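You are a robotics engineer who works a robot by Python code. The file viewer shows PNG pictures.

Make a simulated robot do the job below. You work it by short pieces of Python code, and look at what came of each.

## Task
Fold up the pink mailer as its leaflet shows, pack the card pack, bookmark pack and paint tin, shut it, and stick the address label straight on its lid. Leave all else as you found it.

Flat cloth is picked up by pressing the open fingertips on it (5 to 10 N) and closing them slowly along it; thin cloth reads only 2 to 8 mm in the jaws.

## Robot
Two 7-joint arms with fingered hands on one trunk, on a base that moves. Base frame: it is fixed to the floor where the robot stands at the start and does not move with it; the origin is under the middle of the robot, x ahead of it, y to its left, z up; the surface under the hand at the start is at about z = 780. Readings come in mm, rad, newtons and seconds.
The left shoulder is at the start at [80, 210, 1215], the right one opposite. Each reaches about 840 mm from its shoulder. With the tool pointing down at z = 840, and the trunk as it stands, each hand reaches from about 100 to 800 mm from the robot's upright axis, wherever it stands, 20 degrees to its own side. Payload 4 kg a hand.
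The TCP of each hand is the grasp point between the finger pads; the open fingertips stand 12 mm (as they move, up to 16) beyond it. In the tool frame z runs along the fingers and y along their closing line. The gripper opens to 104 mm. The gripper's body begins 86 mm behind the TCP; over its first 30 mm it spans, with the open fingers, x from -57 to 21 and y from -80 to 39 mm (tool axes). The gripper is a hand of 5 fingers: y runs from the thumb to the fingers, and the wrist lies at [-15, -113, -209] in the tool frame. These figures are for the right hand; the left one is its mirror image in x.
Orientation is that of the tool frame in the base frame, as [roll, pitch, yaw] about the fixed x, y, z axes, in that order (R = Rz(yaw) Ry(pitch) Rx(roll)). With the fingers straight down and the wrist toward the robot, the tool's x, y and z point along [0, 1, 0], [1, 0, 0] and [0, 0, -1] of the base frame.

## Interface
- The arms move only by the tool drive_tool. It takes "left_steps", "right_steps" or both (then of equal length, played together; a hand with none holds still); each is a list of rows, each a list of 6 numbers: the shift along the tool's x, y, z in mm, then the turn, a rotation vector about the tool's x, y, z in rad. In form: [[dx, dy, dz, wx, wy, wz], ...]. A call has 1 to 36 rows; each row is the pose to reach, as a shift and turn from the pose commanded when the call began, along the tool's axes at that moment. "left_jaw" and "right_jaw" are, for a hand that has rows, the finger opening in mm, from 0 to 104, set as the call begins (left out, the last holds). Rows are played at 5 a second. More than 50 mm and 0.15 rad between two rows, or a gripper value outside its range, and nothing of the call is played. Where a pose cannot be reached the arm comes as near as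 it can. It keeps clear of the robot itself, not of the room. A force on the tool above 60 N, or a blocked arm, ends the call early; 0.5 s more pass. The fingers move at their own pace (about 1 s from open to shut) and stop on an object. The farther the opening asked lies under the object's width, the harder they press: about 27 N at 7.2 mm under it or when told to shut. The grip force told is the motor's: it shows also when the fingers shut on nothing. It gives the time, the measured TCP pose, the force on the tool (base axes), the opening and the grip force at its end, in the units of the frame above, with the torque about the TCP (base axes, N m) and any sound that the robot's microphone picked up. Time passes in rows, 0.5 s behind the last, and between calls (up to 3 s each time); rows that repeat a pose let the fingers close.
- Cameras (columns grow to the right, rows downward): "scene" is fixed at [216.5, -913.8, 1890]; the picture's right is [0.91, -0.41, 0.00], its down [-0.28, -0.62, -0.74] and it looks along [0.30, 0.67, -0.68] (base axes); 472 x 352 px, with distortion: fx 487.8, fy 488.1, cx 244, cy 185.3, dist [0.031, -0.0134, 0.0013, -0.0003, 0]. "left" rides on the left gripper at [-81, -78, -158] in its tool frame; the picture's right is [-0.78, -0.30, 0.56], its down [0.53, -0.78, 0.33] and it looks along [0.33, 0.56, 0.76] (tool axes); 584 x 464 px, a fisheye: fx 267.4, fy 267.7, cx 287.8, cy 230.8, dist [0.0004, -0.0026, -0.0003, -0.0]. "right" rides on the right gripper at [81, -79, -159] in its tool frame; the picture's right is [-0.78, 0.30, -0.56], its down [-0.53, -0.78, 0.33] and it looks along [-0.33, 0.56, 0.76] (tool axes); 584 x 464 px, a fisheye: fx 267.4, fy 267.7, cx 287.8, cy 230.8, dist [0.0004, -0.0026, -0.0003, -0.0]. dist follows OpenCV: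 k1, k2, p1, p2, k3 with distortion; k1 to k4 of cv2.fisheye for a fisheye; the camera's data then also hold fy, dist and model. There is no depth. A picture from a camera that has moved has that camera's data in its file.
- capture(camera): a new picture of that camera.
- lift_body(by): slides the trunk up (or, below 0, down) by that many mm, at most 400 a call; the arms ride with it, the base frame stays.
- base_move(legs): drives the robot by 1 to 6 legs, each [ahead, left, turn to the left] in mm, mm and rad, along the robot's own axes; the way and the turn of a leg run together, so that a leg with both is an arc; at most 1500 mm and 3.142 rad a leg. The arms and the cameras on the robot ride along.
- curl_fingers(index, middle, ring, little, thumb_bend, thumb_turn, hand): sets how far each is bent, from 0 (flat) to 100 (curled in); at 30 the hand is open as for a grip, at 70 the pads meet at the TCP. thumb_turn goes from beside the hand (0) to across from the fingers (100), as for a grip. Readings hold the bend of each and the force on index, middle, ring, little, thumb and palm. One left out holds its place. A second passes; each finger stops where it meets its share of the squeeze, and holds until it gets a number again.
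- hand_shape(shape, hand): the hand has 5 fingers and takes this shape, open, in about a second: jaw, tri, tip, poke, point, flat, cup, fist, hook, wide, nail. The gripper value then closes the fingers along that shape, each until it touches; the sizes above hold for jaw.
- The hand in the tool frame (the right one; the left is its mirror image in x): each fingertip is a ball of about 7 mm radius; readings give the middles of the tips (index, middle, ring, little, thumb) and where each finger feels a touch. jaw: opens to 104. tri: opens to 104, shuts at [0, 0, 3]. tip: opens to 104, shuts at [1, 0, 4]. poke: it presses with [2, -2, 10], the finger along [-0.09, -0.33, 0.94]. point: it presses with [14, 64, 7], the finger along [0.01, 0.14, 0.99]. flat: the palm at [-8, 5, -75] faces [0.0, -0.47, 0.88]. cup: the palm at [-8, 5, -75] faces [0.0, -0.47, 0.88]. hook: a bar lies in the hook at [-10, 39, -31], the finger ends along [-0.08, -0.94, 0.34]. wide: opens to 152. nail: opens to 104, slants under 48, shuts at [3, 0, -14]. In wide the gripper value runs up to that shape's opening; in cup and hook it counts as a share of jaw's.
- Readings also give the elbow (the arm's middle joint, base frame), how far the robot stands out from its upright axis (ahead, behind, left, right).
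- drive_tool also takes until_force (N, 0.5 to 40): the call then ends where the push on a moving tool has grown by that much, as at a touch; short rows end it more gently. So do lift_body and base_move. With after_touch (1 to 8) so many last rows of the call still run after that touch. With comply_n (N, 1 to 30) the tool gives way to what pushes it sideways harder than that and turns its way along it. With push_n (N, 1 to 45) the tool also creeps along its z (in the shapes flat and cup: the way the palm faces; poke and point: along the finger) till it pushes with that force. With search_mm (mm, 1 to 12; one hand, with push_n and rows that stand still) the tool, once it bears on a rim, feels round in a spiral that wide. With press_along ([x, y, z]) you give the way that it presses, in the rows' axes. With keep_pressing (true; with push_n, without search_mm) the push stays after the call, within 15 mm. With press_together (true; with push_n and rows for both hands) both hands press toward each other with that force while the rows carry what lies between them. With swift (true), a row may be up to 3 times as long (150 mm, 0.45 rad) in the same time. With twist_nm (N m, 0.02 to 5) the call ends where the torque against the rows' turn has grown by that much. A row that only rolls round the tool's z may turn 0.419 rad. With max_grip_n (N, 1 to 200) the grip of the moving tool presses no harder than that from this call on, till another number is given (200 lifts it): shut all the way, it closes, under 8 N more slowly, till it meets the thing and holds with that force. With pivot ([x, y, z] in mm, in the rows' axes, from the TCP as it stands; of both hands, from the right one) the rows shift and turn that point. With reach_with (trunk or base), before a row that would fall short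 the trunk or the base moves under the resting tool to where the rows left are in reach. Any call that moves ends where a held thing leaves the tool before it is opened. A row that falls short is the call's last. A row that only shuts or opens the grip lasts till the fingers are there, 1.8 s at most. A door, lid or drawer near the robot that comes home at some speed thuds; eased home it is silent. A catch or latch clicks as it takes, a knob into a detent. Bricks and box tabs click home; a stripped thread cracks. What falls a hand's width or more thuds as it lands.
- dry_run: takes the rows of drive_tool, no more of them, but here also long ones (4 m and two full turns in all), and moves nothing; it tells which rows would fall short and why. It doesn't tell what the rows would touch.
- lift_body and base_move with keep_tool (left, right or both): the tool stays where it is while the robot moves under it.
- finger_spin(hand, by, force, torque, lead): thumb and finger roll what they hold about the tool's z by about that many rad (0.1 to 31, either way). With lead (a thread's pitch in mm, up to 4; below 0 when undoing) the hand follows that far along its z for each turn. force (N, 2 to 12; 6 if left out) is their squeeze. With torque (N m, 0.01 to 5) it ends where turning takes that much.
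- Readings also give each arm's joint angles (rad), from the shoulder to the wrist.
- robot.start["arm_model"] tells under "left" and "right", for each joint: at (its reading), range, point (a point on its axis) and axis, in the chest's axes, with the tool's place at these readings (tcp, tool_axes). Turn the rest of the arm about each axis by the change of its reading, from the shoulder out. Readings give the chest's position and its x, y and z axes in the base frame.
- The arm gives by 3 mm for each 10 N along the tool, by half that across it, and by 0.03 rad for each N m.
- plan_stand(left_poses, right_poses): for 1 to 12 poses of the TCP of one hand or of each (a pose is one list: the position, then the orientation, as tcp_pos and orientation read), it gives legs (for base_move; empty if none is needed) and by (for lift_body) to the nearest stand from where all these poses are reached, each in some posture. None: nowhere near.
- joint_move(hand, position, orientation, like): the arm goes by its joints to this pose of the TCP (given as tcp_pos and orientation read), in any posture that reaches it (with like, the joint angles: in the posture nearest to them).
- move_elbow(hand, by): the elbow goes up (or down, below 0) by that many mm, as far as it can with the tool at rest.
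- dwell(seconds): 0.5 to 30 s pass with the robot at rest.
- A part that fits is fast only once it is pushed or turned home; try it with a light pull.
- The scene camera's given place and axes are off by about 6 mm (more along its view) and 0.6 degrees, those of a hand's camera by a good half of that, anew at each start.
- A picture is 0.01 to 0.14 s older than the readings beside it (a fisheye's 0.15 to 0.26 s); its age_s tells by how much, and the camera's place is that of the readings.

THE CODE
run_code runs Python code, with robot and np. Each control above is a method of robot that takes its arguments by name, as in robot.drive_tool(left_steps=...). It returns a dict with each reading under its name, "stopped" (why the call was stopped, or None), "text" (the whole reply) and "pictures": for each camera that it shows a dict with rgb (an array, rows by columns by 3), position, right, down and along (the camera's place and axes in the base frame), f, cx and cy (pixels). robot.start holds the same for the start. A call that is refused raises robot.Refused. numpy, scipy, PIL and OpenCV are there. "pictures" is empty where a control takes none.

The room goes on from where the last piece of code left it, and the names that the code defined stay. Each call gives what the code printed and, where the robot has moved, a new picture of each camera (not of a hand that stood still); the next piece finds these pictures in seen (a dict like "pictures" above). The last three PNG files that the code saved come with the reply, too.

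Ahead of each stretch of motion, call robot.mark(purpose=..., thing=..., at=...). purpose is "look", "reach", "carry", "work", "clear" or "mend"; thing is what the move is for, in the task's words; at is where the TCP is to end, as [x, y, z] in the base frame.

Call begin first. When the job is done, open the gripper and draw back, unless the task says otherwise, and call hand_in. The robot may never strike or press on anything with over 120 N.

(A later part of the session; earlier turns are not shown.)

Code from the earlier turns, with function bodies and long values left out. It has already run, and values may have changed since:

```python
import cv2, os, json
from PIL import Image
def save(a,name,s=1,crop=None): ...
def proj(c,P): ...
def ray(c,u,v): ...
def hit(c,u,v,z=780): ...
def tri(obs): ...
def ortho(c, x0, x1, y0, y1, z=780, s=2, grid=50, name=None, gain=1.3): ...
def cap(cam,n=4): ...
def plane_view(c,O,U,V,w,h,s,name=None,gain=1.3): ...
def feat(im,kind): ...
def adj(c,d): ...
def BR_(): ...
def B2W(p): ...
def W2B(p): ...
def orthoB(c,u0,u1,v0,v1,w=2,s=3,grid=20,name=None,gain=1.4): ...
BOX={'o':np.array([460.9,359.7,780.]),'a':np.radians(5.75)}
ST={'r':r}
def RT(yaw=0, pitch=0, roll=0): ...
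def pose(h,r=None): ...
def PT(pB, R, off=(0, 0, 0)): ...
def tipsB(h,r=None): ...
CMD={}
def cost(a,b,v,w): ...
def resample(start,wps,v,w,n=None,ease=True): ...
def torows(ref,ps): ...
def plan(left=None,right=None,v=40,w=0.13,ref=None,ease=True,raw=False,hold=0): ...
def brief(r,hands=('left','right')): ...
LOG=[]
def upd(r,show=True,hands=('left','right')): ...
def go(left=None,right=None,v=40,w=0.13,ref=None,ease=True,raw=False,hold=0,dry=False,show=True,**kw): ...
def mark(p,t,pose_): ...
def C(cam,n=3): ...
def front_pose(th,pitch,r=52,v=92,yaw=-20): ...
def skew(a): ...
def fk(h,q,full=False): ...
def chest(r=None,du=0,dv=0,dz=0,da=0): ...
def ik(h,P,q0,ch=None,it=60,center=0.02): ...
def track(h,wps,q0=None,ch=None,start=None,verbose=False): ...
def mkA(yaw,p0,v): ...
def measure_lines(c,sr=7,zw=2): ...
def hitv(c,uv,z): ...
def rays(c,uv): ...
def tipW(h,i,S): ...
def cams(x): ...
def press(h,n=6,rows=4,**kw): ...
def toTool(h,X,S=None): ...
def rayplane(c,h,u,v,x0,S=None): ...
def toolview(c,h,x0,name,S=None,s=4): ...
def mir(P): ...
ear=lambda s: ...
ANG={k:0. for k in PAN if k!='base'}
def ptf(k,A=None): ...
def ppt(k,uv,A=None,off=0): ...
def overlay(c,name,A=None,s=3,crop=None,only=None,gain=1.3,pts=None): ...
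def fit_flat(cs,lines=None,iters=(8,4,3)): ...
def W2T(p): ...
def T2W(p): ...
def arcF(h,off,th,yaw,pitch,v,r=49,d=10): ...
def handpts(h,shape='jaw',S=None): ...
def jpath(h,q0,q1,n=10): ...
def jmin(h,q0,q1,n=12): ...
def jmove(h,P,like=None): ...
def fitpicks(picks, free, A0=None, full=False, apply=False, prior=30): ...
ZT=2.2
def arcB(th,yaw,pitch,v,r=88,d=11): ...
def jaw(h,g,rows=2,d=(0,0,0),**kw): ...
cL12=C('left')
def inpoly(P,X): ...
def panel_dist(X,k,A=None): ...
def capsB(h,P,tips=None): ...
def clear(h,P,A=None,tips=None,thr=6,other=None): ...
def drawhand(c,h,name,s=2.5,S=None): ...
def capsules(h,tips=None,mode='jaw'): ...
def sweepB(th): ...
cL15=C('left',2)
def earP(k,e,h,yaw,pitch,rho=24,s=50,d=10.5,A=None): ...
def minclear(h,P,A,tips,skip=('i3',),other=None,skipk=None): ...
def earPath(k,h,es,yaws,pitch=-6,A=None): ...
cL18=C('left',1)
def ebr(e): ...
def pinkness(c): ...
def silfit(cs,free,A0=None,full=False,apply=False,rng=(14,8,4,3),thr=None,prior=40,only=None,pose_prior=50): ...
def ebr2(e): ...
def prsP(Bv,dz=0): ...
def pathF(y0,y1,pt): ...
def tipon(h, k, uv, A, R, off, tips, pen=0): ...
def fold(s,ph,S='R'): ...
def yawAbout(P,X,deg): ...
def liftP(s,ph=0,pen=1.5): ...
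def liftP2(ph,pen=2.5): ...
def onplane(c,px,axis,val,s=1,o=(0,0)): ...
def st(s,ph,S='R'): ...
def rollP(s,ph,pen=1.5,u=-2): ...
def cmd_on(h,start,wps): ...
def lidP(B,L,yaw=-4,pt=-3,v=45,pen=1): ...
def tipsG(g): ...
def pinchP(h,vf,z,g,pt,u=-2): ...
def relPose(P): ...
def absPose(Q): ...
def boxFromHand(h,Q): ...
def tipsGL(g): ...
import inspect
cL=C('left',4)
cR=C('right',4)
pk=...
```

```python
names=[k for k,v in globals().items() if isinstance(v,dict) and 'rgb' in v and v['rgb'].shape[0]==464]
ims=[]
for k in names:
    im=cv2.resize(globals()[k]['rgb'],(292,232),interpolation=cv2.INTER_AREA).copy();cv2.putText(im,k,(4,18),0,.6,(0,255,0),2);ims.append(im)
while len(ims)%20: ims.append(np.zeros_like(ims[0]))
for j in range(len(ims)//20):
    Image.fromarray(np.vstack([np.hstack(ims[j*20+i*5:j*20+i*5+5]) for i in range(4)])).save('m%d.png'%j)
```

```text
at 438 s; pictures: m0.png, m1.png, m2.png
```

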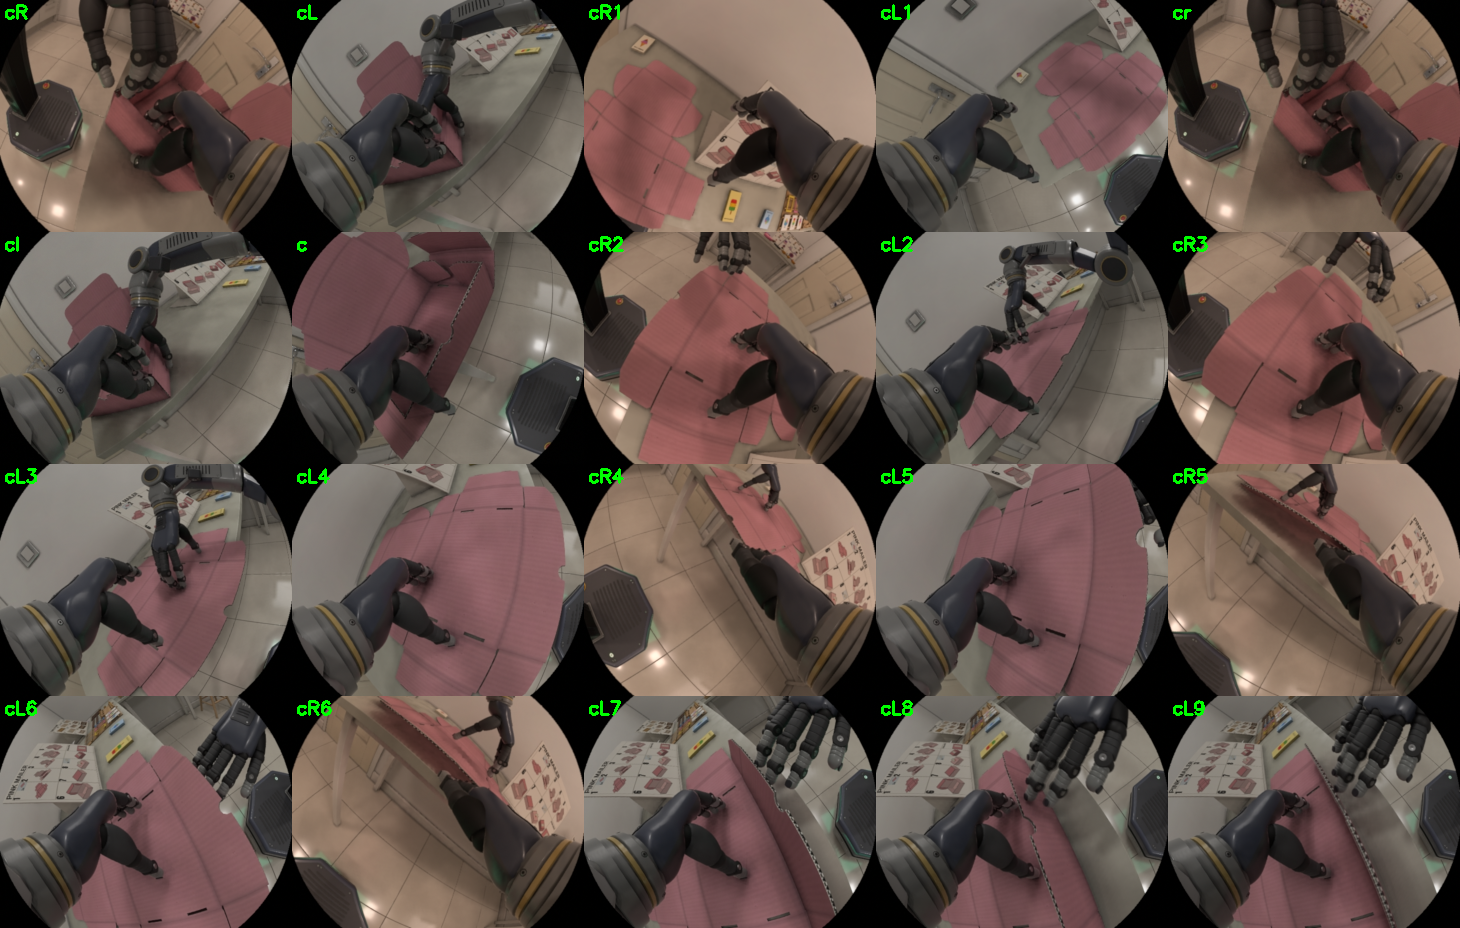

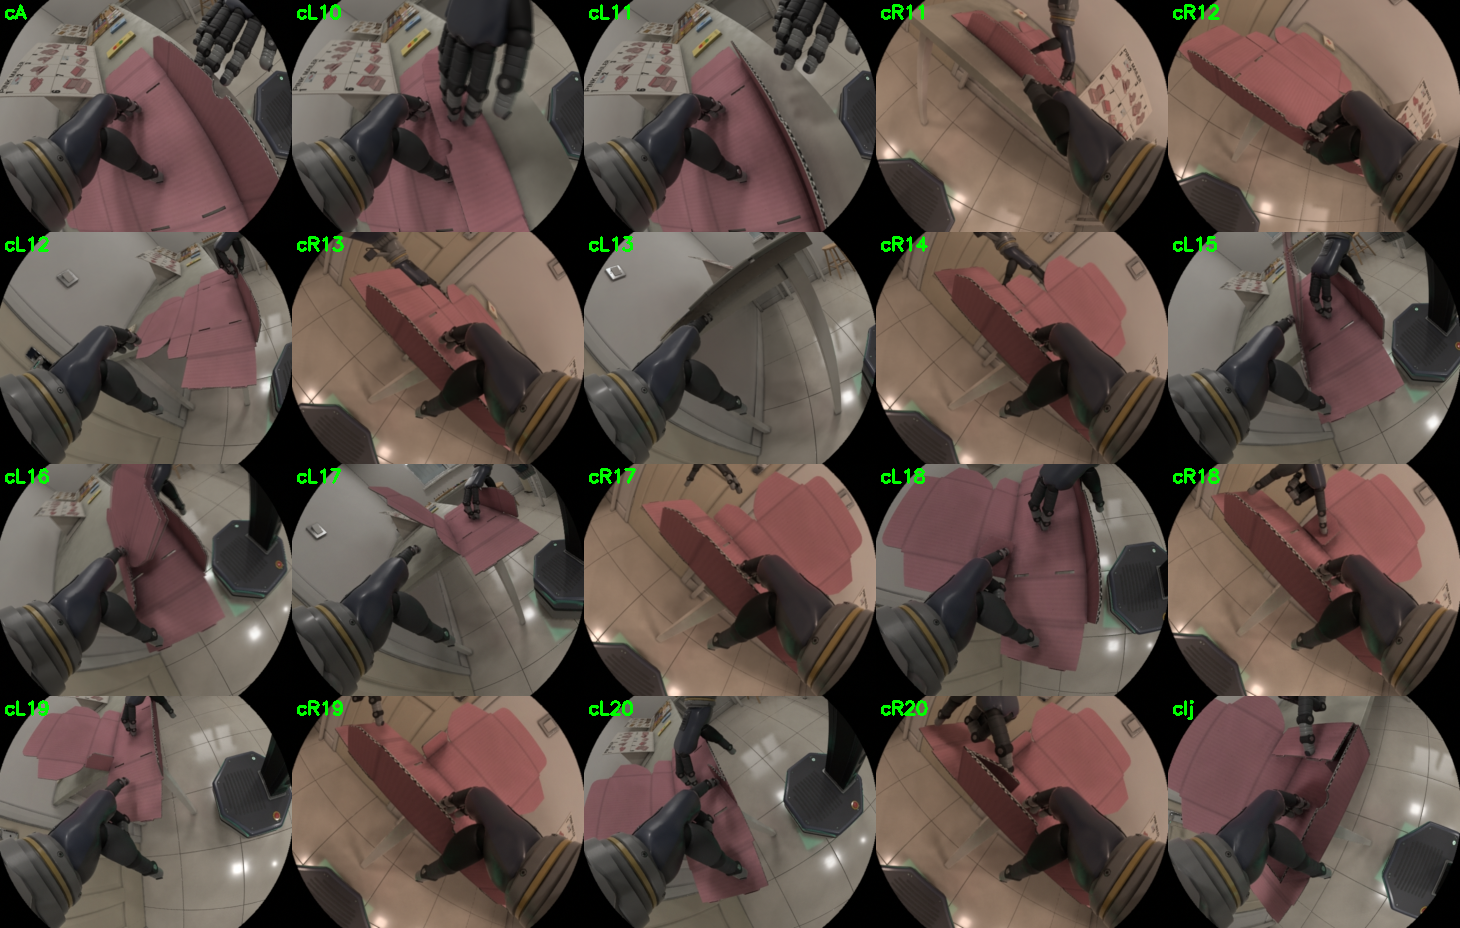

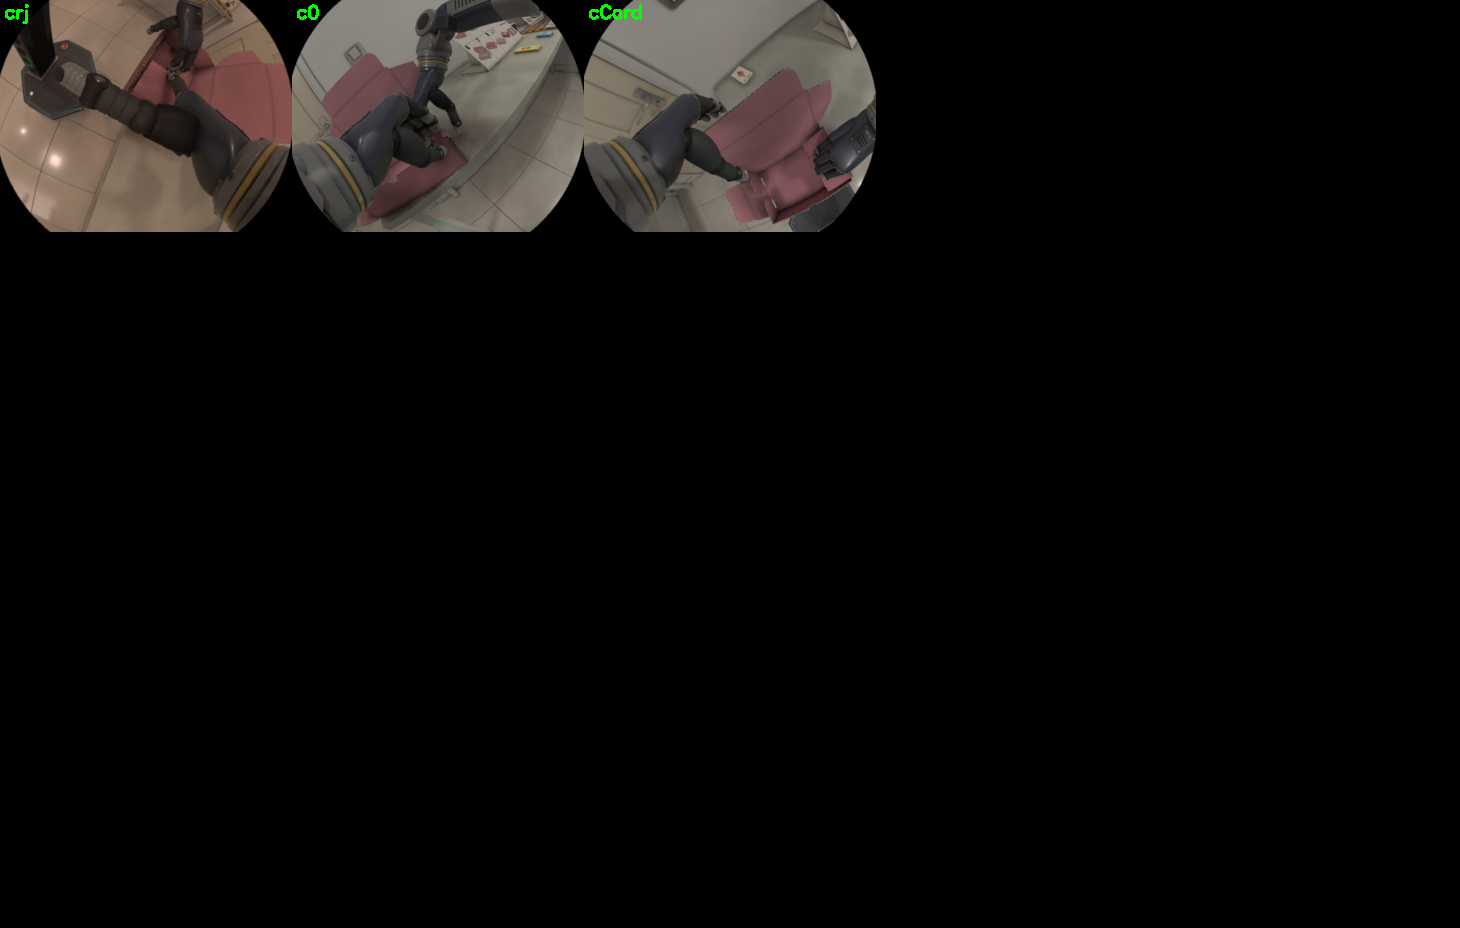

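```python
def big(c,crop,s,gain=1.5):
    x0,y0,x1,y1=crop;return np.clip(cv2.resize(c['rgb'][y0:y1,x0:x1],None,fx=s,fy=s,interpolation=cv2.INTER_LANCZOS4).astype(float)*gain,0,255).astype(np.uint8)
Image.fromarray(big(cL18,(250,130,470,440),4)).save('a.png')
Image.fromarray(big(cL15,(270,140,490,400),4)).save('b.png')
Image.fromarray(big(cL12,(340,130,540,330),5)).save('c.png')
```

```text
at 438 s; pictures: a.png, b.png, c.png
```

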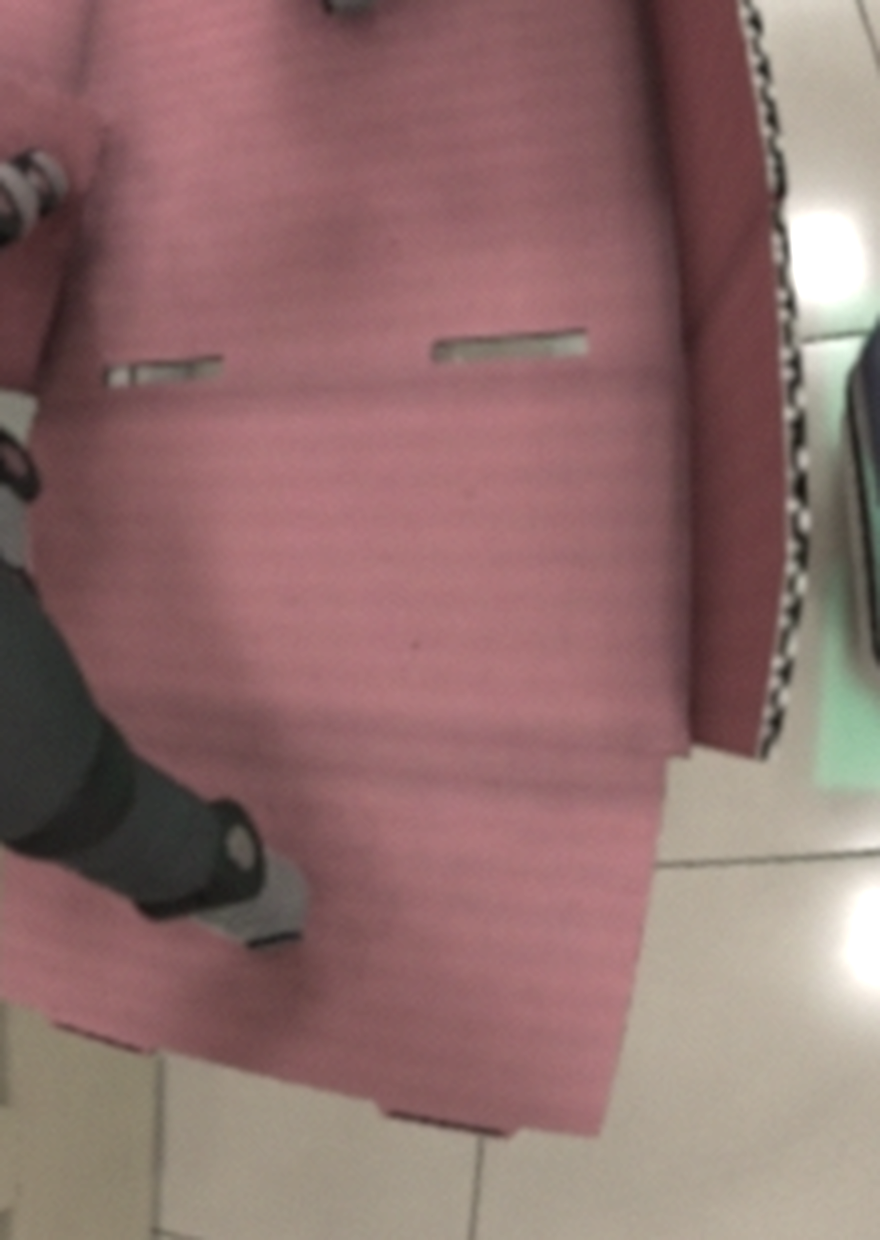

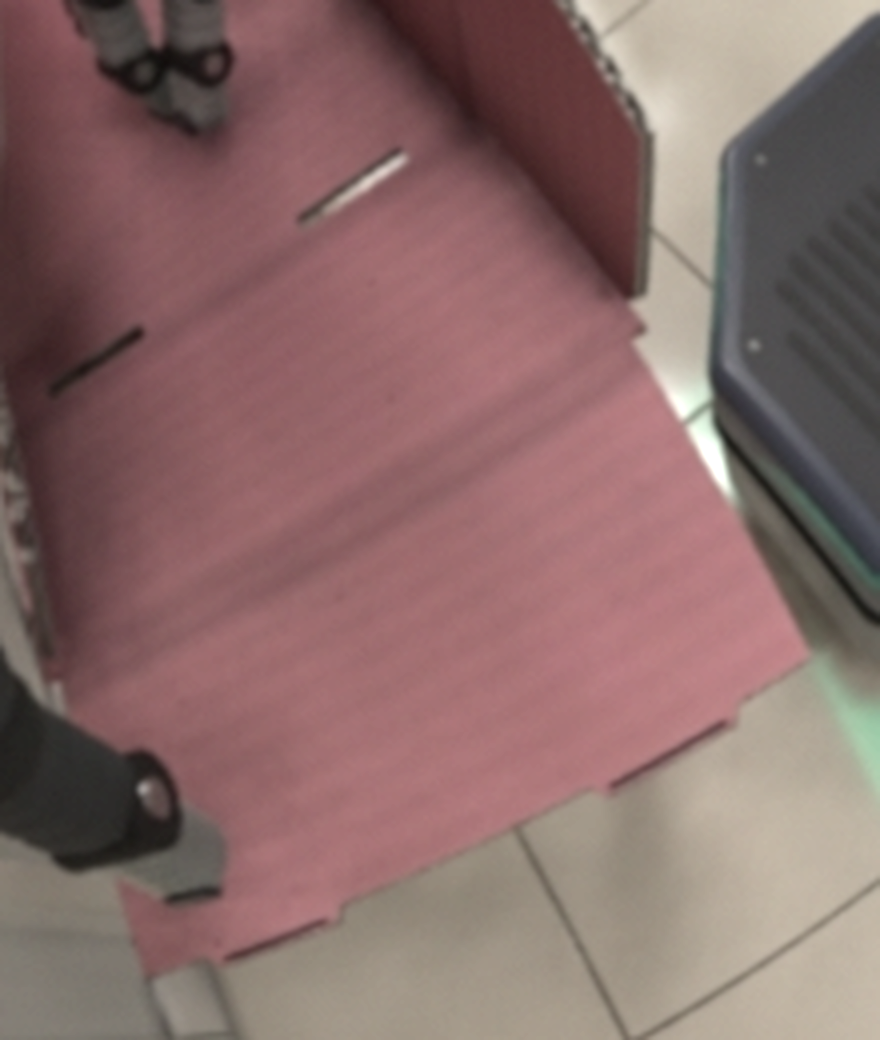

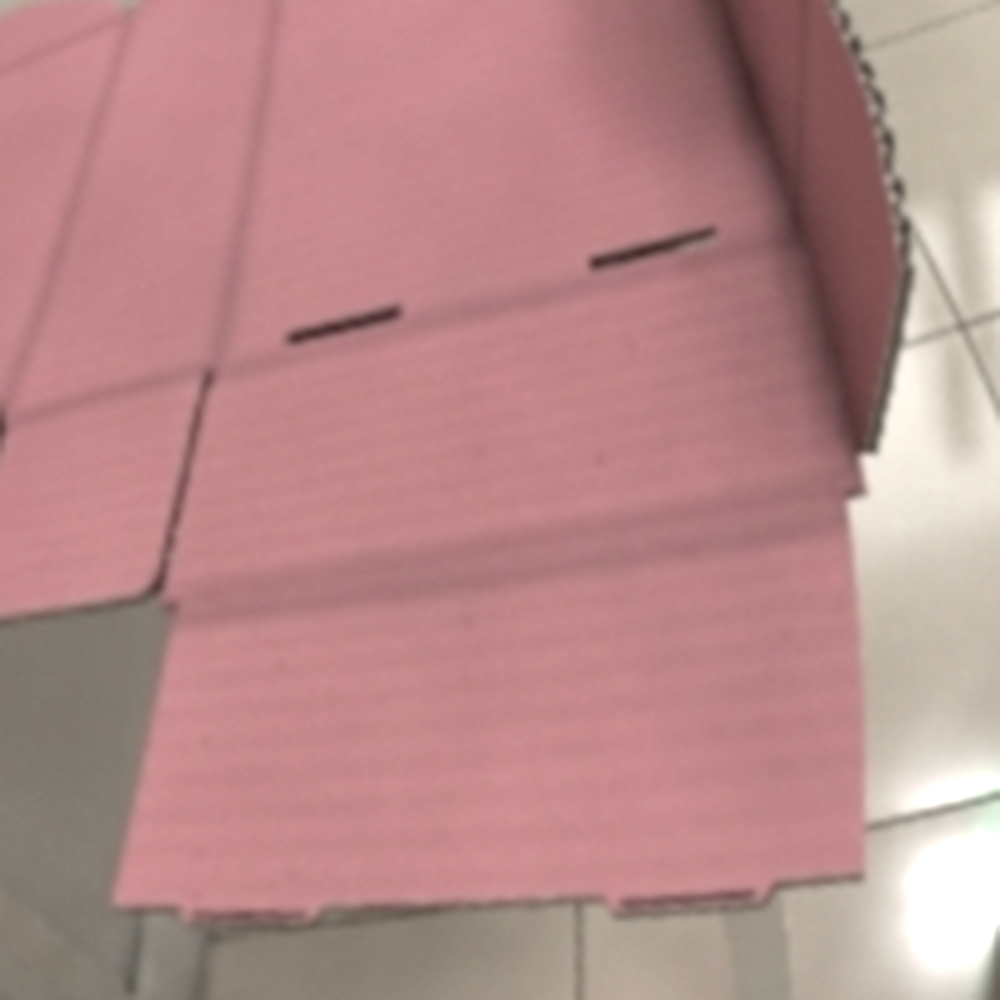

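```python
OLD={'o':np.array([421.13057532,565.92704209,780.5]),'a':-0.03968}
A,R,t=silfit([cL,cR],['B','L','sR'],only=['base','T','fL','fR','sL','iL','L','sR'],rng=(6,4,3),apply=True)
print(BOX,W2T(BOX['o']))
brief(ST['r'])
NEW=dict(BOX);BOX.update(OLD)
for i in (100,102,103,104,105,107,108,109,110):
    r=LOG[i];print(i,'L',tipsB('left',r)[[0,1,4]].round(1).tolist(),'R',tipsB('right',r)[[0,1,2,4]].round(1).tolist(), r.get('left_touch'))
BOX.update(NEW)
overlay(cR,'r.png',s=5,crop=(190,150,440,400));save(big(cR,(190,150,440,400),5),'r2.png');save(big(cL,(250,190,370,350),8,2),'l.png')
```

```text
pose [0.8 0.7 0.5] {'B': 80.5, 'L': -0.5, 'sR': 86.7} rms 0.22 {'T': 35, 'fL': 33, 'L': 3, 'iL': 6, 'sR': 26}
{'o': array([469.07860546, 536.12178387, 780.5       ]), 'a': np.float64(-0.4731086025311517)} [ 28.54574876 177.1817465    0.        ]
t 438.2 stopped: None {}
  left tcpB [-81.2, -113.9, 86.1] F(B) [0.7, 0.4, -1.2] ff [0.0, 0.0, 0.1, 0.0, 0.0, 0.0] gap 19.7 grip 0.1
     tips [[-64.8, -118.2, 91.2], [-65.5, -101.4, 90.1], [-67.4, -85.5, 91.2], [-73.4, -68.3, 101.3], [-94.7, -115.9, 75.1]] elbowB [-277.0, 188.0, 285.0] q [-0.18, 1.46, -1.89, 1.9, 0.18, -1.47, 1.92]
  right tcpB [-15.6, -102.3, 24.8] F(B) [0.4, 0.5, 1.0] ff [0.7, 0.1, 0.1, 0.1, 0.4, 0.1] gap 39.0 grip 0.1
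     tips [[-31.8, -81.3, 23.2], [-17.6, -74.2, 20.4], [-1.7, -65.3, 21.1], [13.3, -58.8, 30.7], [-4.6, -127.1, 20.4]] elbowB [-90.0, -440.0, 175.0] q [1.06, 1.1, -1.37, 1.46, 1.78, -1.49, -1.02]
   ['right_touch: [[7.6, 20.6, 7.4], -, -, -, [-2.7, -21.5, 1.7]]', "left joints allow a turn about the tool's z of: [1.396, -1.396]"]
100 L [[6.1, -20.1, 82.5], [10.2, -5.0, 78.3], [-104.5, 22.0, 73.4]] R [[-13.5, -104.2, 16.8], [1.9, -104.0, 12.7], [19.4, -97.8, 11.7], [-6.6, -122.3, 16.2]] None
102 L [[-55.3, -113.5, 80.0], [-49.0, -98.0, 77.6], [-100.8, -91.5, 54.4]] R [[-13.7, -104.4, 16.9], [1.7, -104.1, 12.9], [19.1, -97.9, 11.8], [-6.8, -122.4, 16.3]] [[-2.6, 27.4, 9.9], None, None, None, None]
103 L [[-54.4, -113.7, 79.0], [-51.2, -97.0, 75.1], [-102.3, -91.2, 50.1]] R [[-13.8, -104.4, 16.9], [1.7, -104.1, 12.8], [19.1, -97.9, 11.8], [-6.9, -122.4, 16.3]] [[-2.0, 33.1, 10.8], None, None, None, None]
104 L [[-48.7, -118.9, 74.0], [-44.8, -101.9, 70.7], [-88.8, -97.9, 51.6]] R [[-13.9, -104.3, 16.9], [1.6, -104.2, 12.8], [19.0, -98.0, 11.8], [-7.0, -122.4, 16.3]] [[-2.8, 27.8, 7.9], None, None, None, None]
105 L [[-48.7, -118.9, 74.0], [-44.8, -101.9, 70.7], [-88.8, -97.9, 51.6]] R [[-13.9, -104.3, 16.8], [1.6, -104.2, 12.7], [19.0, -98.0, 11.7], [-7.0, -122.4, 16.2]] [[-2.9, 28.2, 8.4], None, None, None, None]
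107 L [[-48.6, -113.5, 79.8], [-43.2, -97.2, 78.5], [-79.7, -96.2, 61.7]] R [[-13.4, -104.8, 16.1], [1.1, -105.2, 13.0], [17.7, -99.8, 10.1], [-7.0, -123.5, 15.2]] [[-2.8, 16.5, 11.8], None, None, None, [3.1, -16.4, 6.9]]
108 L [[-49.1, -113.3, 78.1], [-47.9, -95.4, 75.1], [-79.4, -96.4, 61.8]] R [[-14.9, -105.2, 16.9], [1.2, -105.0, 13.0], [17.8, -99.7, 10.1], [-7.0, -123.3, 15.2]] [[-2.0, 21.8, 11.6], None, None, None, [2.3, -11.9, 5.8]]
109 L [[-50.2, -114.0, 79.7], [-44.8, -96.4, 76.7], [-78.4, -97.6, 61.2]] R [[-16.4, -103.1, 18.6], [-0.6, -101.9, 14.3], [15.2, -94.6, 12.5], [-7.0, -127.8, 15.4]] [[-2.9, 20.1, 11.8], None, None, None, [1.8, -13.7, 5.6]]
110 L [[-48.8, -113.6, 79.7], [-45.3, -95.3, 77.0], [-79.0, -97.4, 61.4]] R [[-14.9, -86.1, 22.7], [1.0, -85.7, 19.9], [19.1, -84.3, 20.7], [-9.5, -139.1, 20.0]] [[-4.3, 18.5, 12.1], None, None, None, [1.3, -13.2, 6.1]]
at 438 s; pictures: r.png, r2.png, l.png
```

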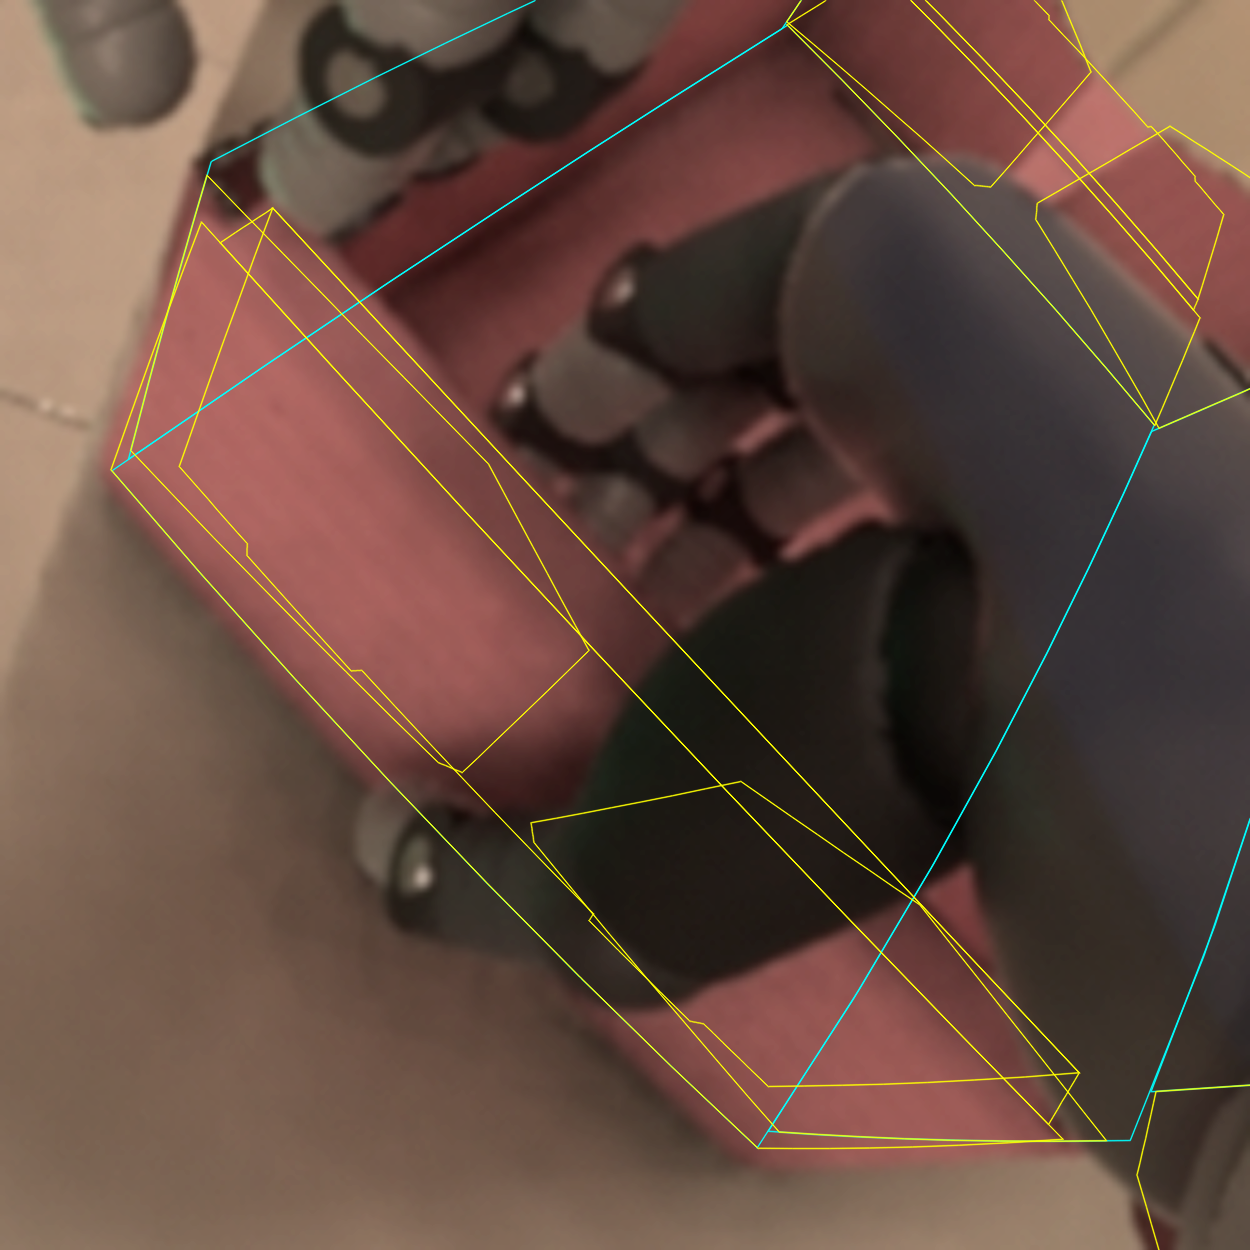

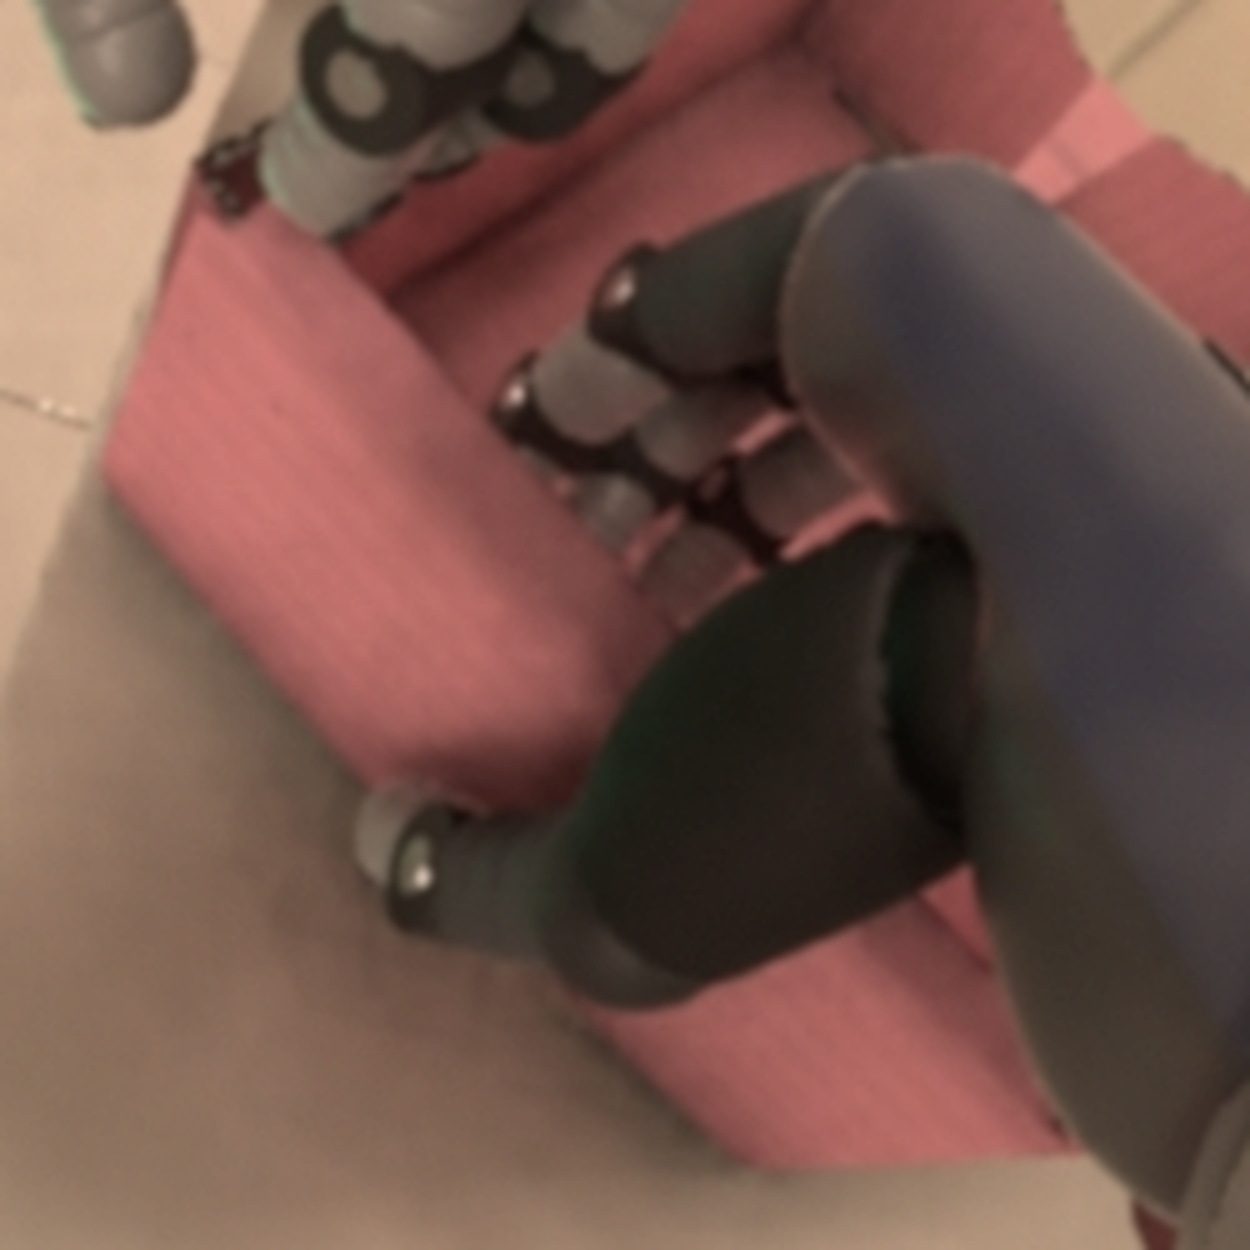

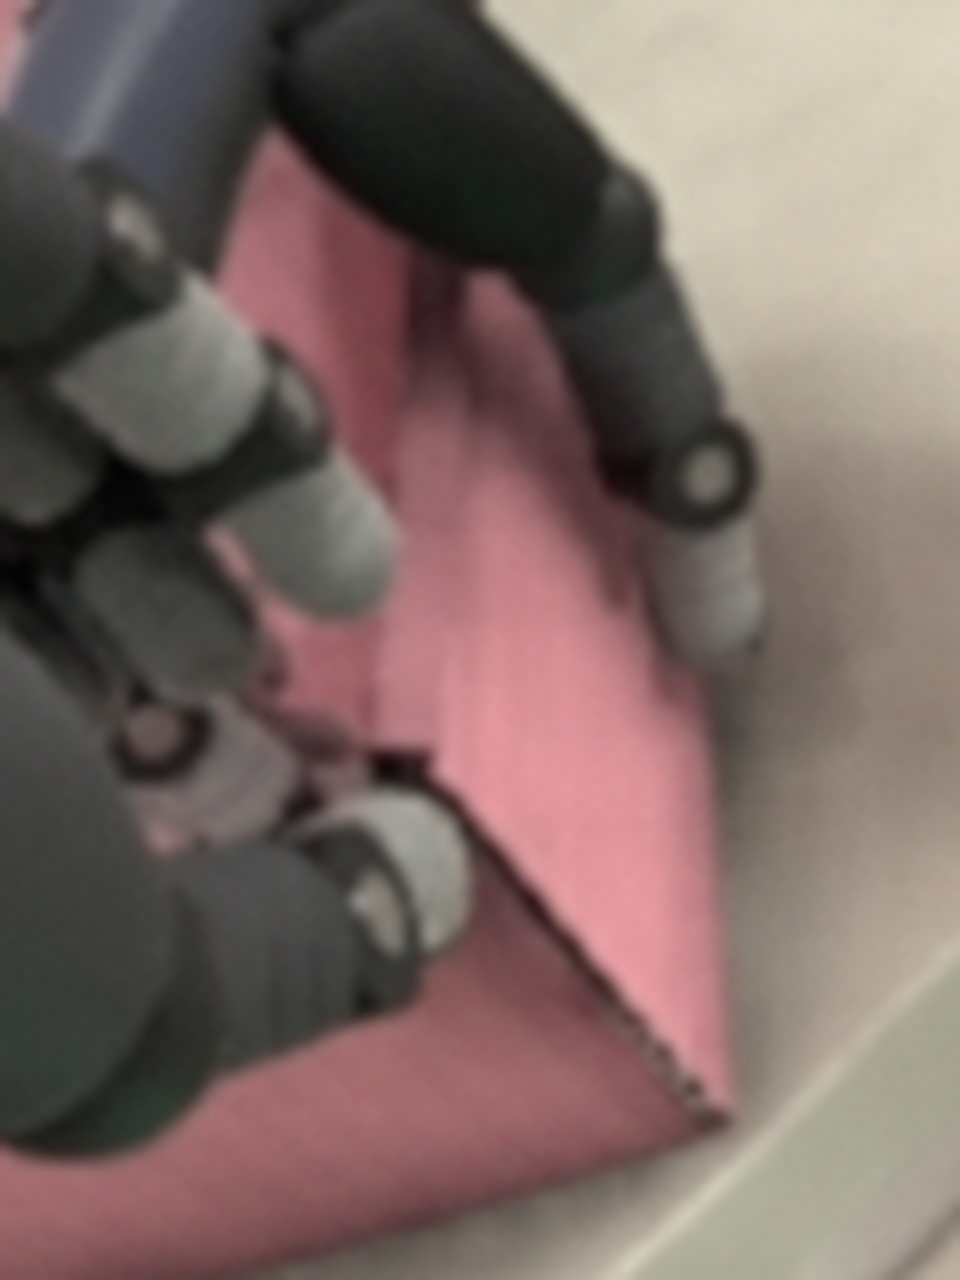

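```python
ANG.update({'sR':87,'rR':70,'iR':90,'F':84,'B':80.5,'L':-.5})
Rr=RT(90,4,10)
tr=np.array(ST['r']['right_fingertips']);
PR1=PT([-6,-127.2,20.5],Rr,tr[4])
print('PR1 tips',W2B(PR1[0]+tr@PR1[1].T).round(1).tolist(),W2B(PR1[0]).round(1))
t14=tipsG(14);PR2=PT([-6,-126,20.5],Rr,t14[4]);print('PR2 tips',W2B(PR2[0]+t14@PR2[1].T).round(1).tolist(),W2B(PR2[0]).round(1))
print(track('right',[PR1,PR2]))
A2={**ANG,'sR':89,'rR':75,'iR':103}
print(clear('right',PR2,A2,t14,thr=5))
tl=tipsGL(26)
for yaw,pt,rl in [(5,28,-5),(0,28,-5),(-5,28,-5),(-10,28,-5),(0,22,-5),(0,34,-5)]:
    PL=PT([-57,-109,79],RT(yaw,pt,rl),tl[0]);print(yaw,pt,rl,W2B(PL[0]+tl@PL[1].T).round().tolist(),clear('left',PL,A2,tl,thr=5,other=capsB('right',PR2,t14)),track('left',[PL])[:2])
print(tipsG(14),tl)
```

```text
PR1 tips [[-11.2, -74.2, 23.1], [4.7, -73.8, 20.5], [22.8, -72.5, 21.3], [39.1, -72.9, 31.1], [-6.0, -127.2, 20.5]] [  -5.4 -100.    24.9]
PR2 tips [[-11.5, -97.4, 21.9], [5.2, -97.4, 19.1], [22.1, -97.6, 19.9], [39.5, -97.0, 29.4], [-6.0, -126.0, 20.5]] [  -5.1 -111.9   24. ]
(np.float64(0.0), np.float64(0.58), array([ 1.25899854,  1.02453028, -1.40452265,  1.6652596 ,  1.59858579,
       -1.2935521 , -0.64954887]))
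{'eFR:t3': 3, 'iR:i3': -1, 'iR:l3': 0, 'iR:m3': -1, 'iR:r3': -1, 'sR:t3': -1}
5 28 -5 [[-57.0, -109.0, 79.0], [-59.0, -92.0, 78.0], [-62.0, -76.0, 80.0], [-68.0, -60.0, 90.0], [-94.0, -108.0, 61.0]] {'F:t3': 3, 'eFR:i3': 5, 'hand:m2-palm': 23, 'iR:i3': 0, 'rR:i3': -3} (np.float64(0.0), np.float64(0.56))
0 28 -5 [[-57.0, -109.0, 79.0], [-57.0, -92.0, 78.0], [-59.0, -75.0, 80.0], [-63.0, -59.0, 90.0], [-94.0, -105.0, 61.0]] {'F:t3': 2, 'eFR:i3': 5, 'hand:m2-palm': 22, 'iR:i3': 0, 'rR:i3': -3} (np.float64(0.0), np.float64(0.66))
-5 28 -5 [[-57.0, -109.0, 79.0], [-56.0, -92.0, 78.0], [-56.0, -75.0, 80.0], [-59.0, -59.0, 90.0], [-93.0, -102.0, 61.0]] {'F:t3': 2, 'eFR:i3': 5, 'hand:m2-palm': 20, 'iR:i3': 0, 'rR:i3': -3} (np.float64(0.0), np.float64(0.65))
-10 28 -5 [[-57.0, -109.0, 79.0], [-54.0, -92.0, 78.0], [-53.0, -76.0, 80.0], [-54.0, -59.0, 90.0], [-92.0, -99.0, 61.0]] {'F:t3': 1, 'eFR:i3': 5, 'hand:m2-palm': 19, 'iR:i3': 0, 'rR:i3': -3} (np.float64(0.0), np.float64(0.64))
0 22 -5 [[-57.0, -109.0, 79.0], [-57.0, -92.0, 78.0], [-58.0, -75.0, 80.0], [-62.0, -59.0, 90.0], [-95.0, -105.0, 65.0]] {'F:t3': 4, 'eFR:i3': 5, 'hand:m2-palm': 19, 'iR:i3': 0, 'rR:i3': -3} (np.float64(0.0), np.float64(0.62))
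0 34 -5 [[-57.0, -109.0, 79.0], [-57.0, -92.0, 78.0], [-59.0, -75.0, 79.0], [-65.0, -59.0, 89.0], [-92.0, -105.0, 57.0]] {'F:t3': 1, 'eFR:i3': 5, 'hand:m2-palm': 24, 'iR:i3': 0, 'rR:i3': -3} (np.float64(0.0), np.float64(0.64))
[[  6.   14.3   4.2]
 [-11.   14.3   4. ]
 [-27.5  14.3   0.3]
 [-43.   15.8 -12. ]
 [  0.3 -14.3   2.6]] [[ -6.   20.3   4.2]
 [ 11.   20.3   4. ]
 [ 27.5  20.3   0.3]
 [ 43.   21.8 -12. ]
 [ -0.3 -20.3   2.6]]
at 438 s; pictures: none, as the robot has not moved
```

```python
PLh=PT([-58,-110,92],RT(0,26,-5),tl[0])
mark('mend','inner flap of the pink mailer, right side',PR2)
r=go(left=[PLh],right=[PR1],v=20,w=0.1,left_jaw=26,show=False)
t26=tipsG(26);PRm=PT([-6,-126.5,20.5],Rr,t26[4])
r=go(right=[PRm],v=6,ease=False,ref=dict(CMD),right_jaw=26,max_grip_n=4,show=False)
r=go(right=[PR2],v=6,ease=False,ref=dict(CMD),right_jaw=14,hold=2)
brief(ST['r'],('left',))
cL=C('left',3);cR=C('right',3)
ANG.update({'sR':88,'rR':72,'iR':103})
A,R,t=silfit([cL,cR],['B','L','sR'],only=['base','T','fL','fR','sL','iL','L','sR'],rng=(10,6,4,3),apply=True)
print(tipsB('right').round(1).tolist(),tipsB('left').round(1).tolist())
overlay(cR,'r.png',s=5,crop=(190,150,440,400));overlay(cL,'l.png',s=6,crop=(220,170,400,370))
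```

```text
t 442.7 stopped: None {}
  right tcpB [-7.2, -110.9, 22.6] F(B) [-1.1, 0.6, 0.1] ff [1.0, 0.5, 0.0, 0.2, 2.0, 0.0] gap 27.2 grip 3.8
     tips [[-13.4, -91.9, 21.1], [2.3, -90.2, 19.8], [21.2, -88.6, 19.5], [38.0, -94.2, 28.0], [-8.1, -131.0, 18.7]] elbowB [-132.0, -481.0, 152.0] q [1.27, 1.04, -1.41, 1.68, 1.61, -1.29, -0.64]
   ['right_touch: [[5.4, 12.4, 4.8], [-11.3, 13.4, 5.3], -, -, [0.2, -12.3, 3.0]]', "right joints allow a turn about the tool's z of: [1.571, -2.618]"]
t 442.7 stopped: None {}
  left tcpB [-77.4, -104.2, 86.5] F(B) [0.3, -0.4, 0.7] ff [0.0, 0.0, 0.0, 0.1, 0.0, 0.0] gap 26.6 grip 0.0
     tips [[-57.4, -110.5, 92.6], [-58.3, -92.9, 90.7], [-57.8, -77.2, 91.9], [-61.9, -59.9, 103.5], [-95.0, -105.5, 74.1]] elbowB [-289.0, 216.0, 298.0] q [-0.08, 1.53, -1.88, 1.92, 0.26, -1.3, 1.85]
   ['right_touch: [[5.4, 12.4, 4.8], [-11.3, 13.4, 5.3], -, -, [0.2, -12.3, 3.0]]', "right joints allow a turn about the tool's z of: [1.571, -2.618]"]
pose [-10.   -5.4   0.7] {'B': 69.3, 'L': 12.6, 'sR': 68.3} rms 0.21 {'T': 29, 'fL': 32, 'L': 3, 'base': 3, 'iL': 3, 'sR': 7}
[[-4.5, -86.5, 21.1], [11.2, -84.9, 19.8], [30.2, -83.6, 19.5], [46.9, -89.4, 28.0], [0.4, -125.6, 18.7]] [[-48.7, -104.6, 92.6], [-49.3, -86.9, 90.7], [-48.6, -71.2, 91.9], [-52.6, -53.8, 103.5], [-86.2, -99.0, 74.1]]
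at 443 s; pictures: scene, right, left, r.png, l.png
```

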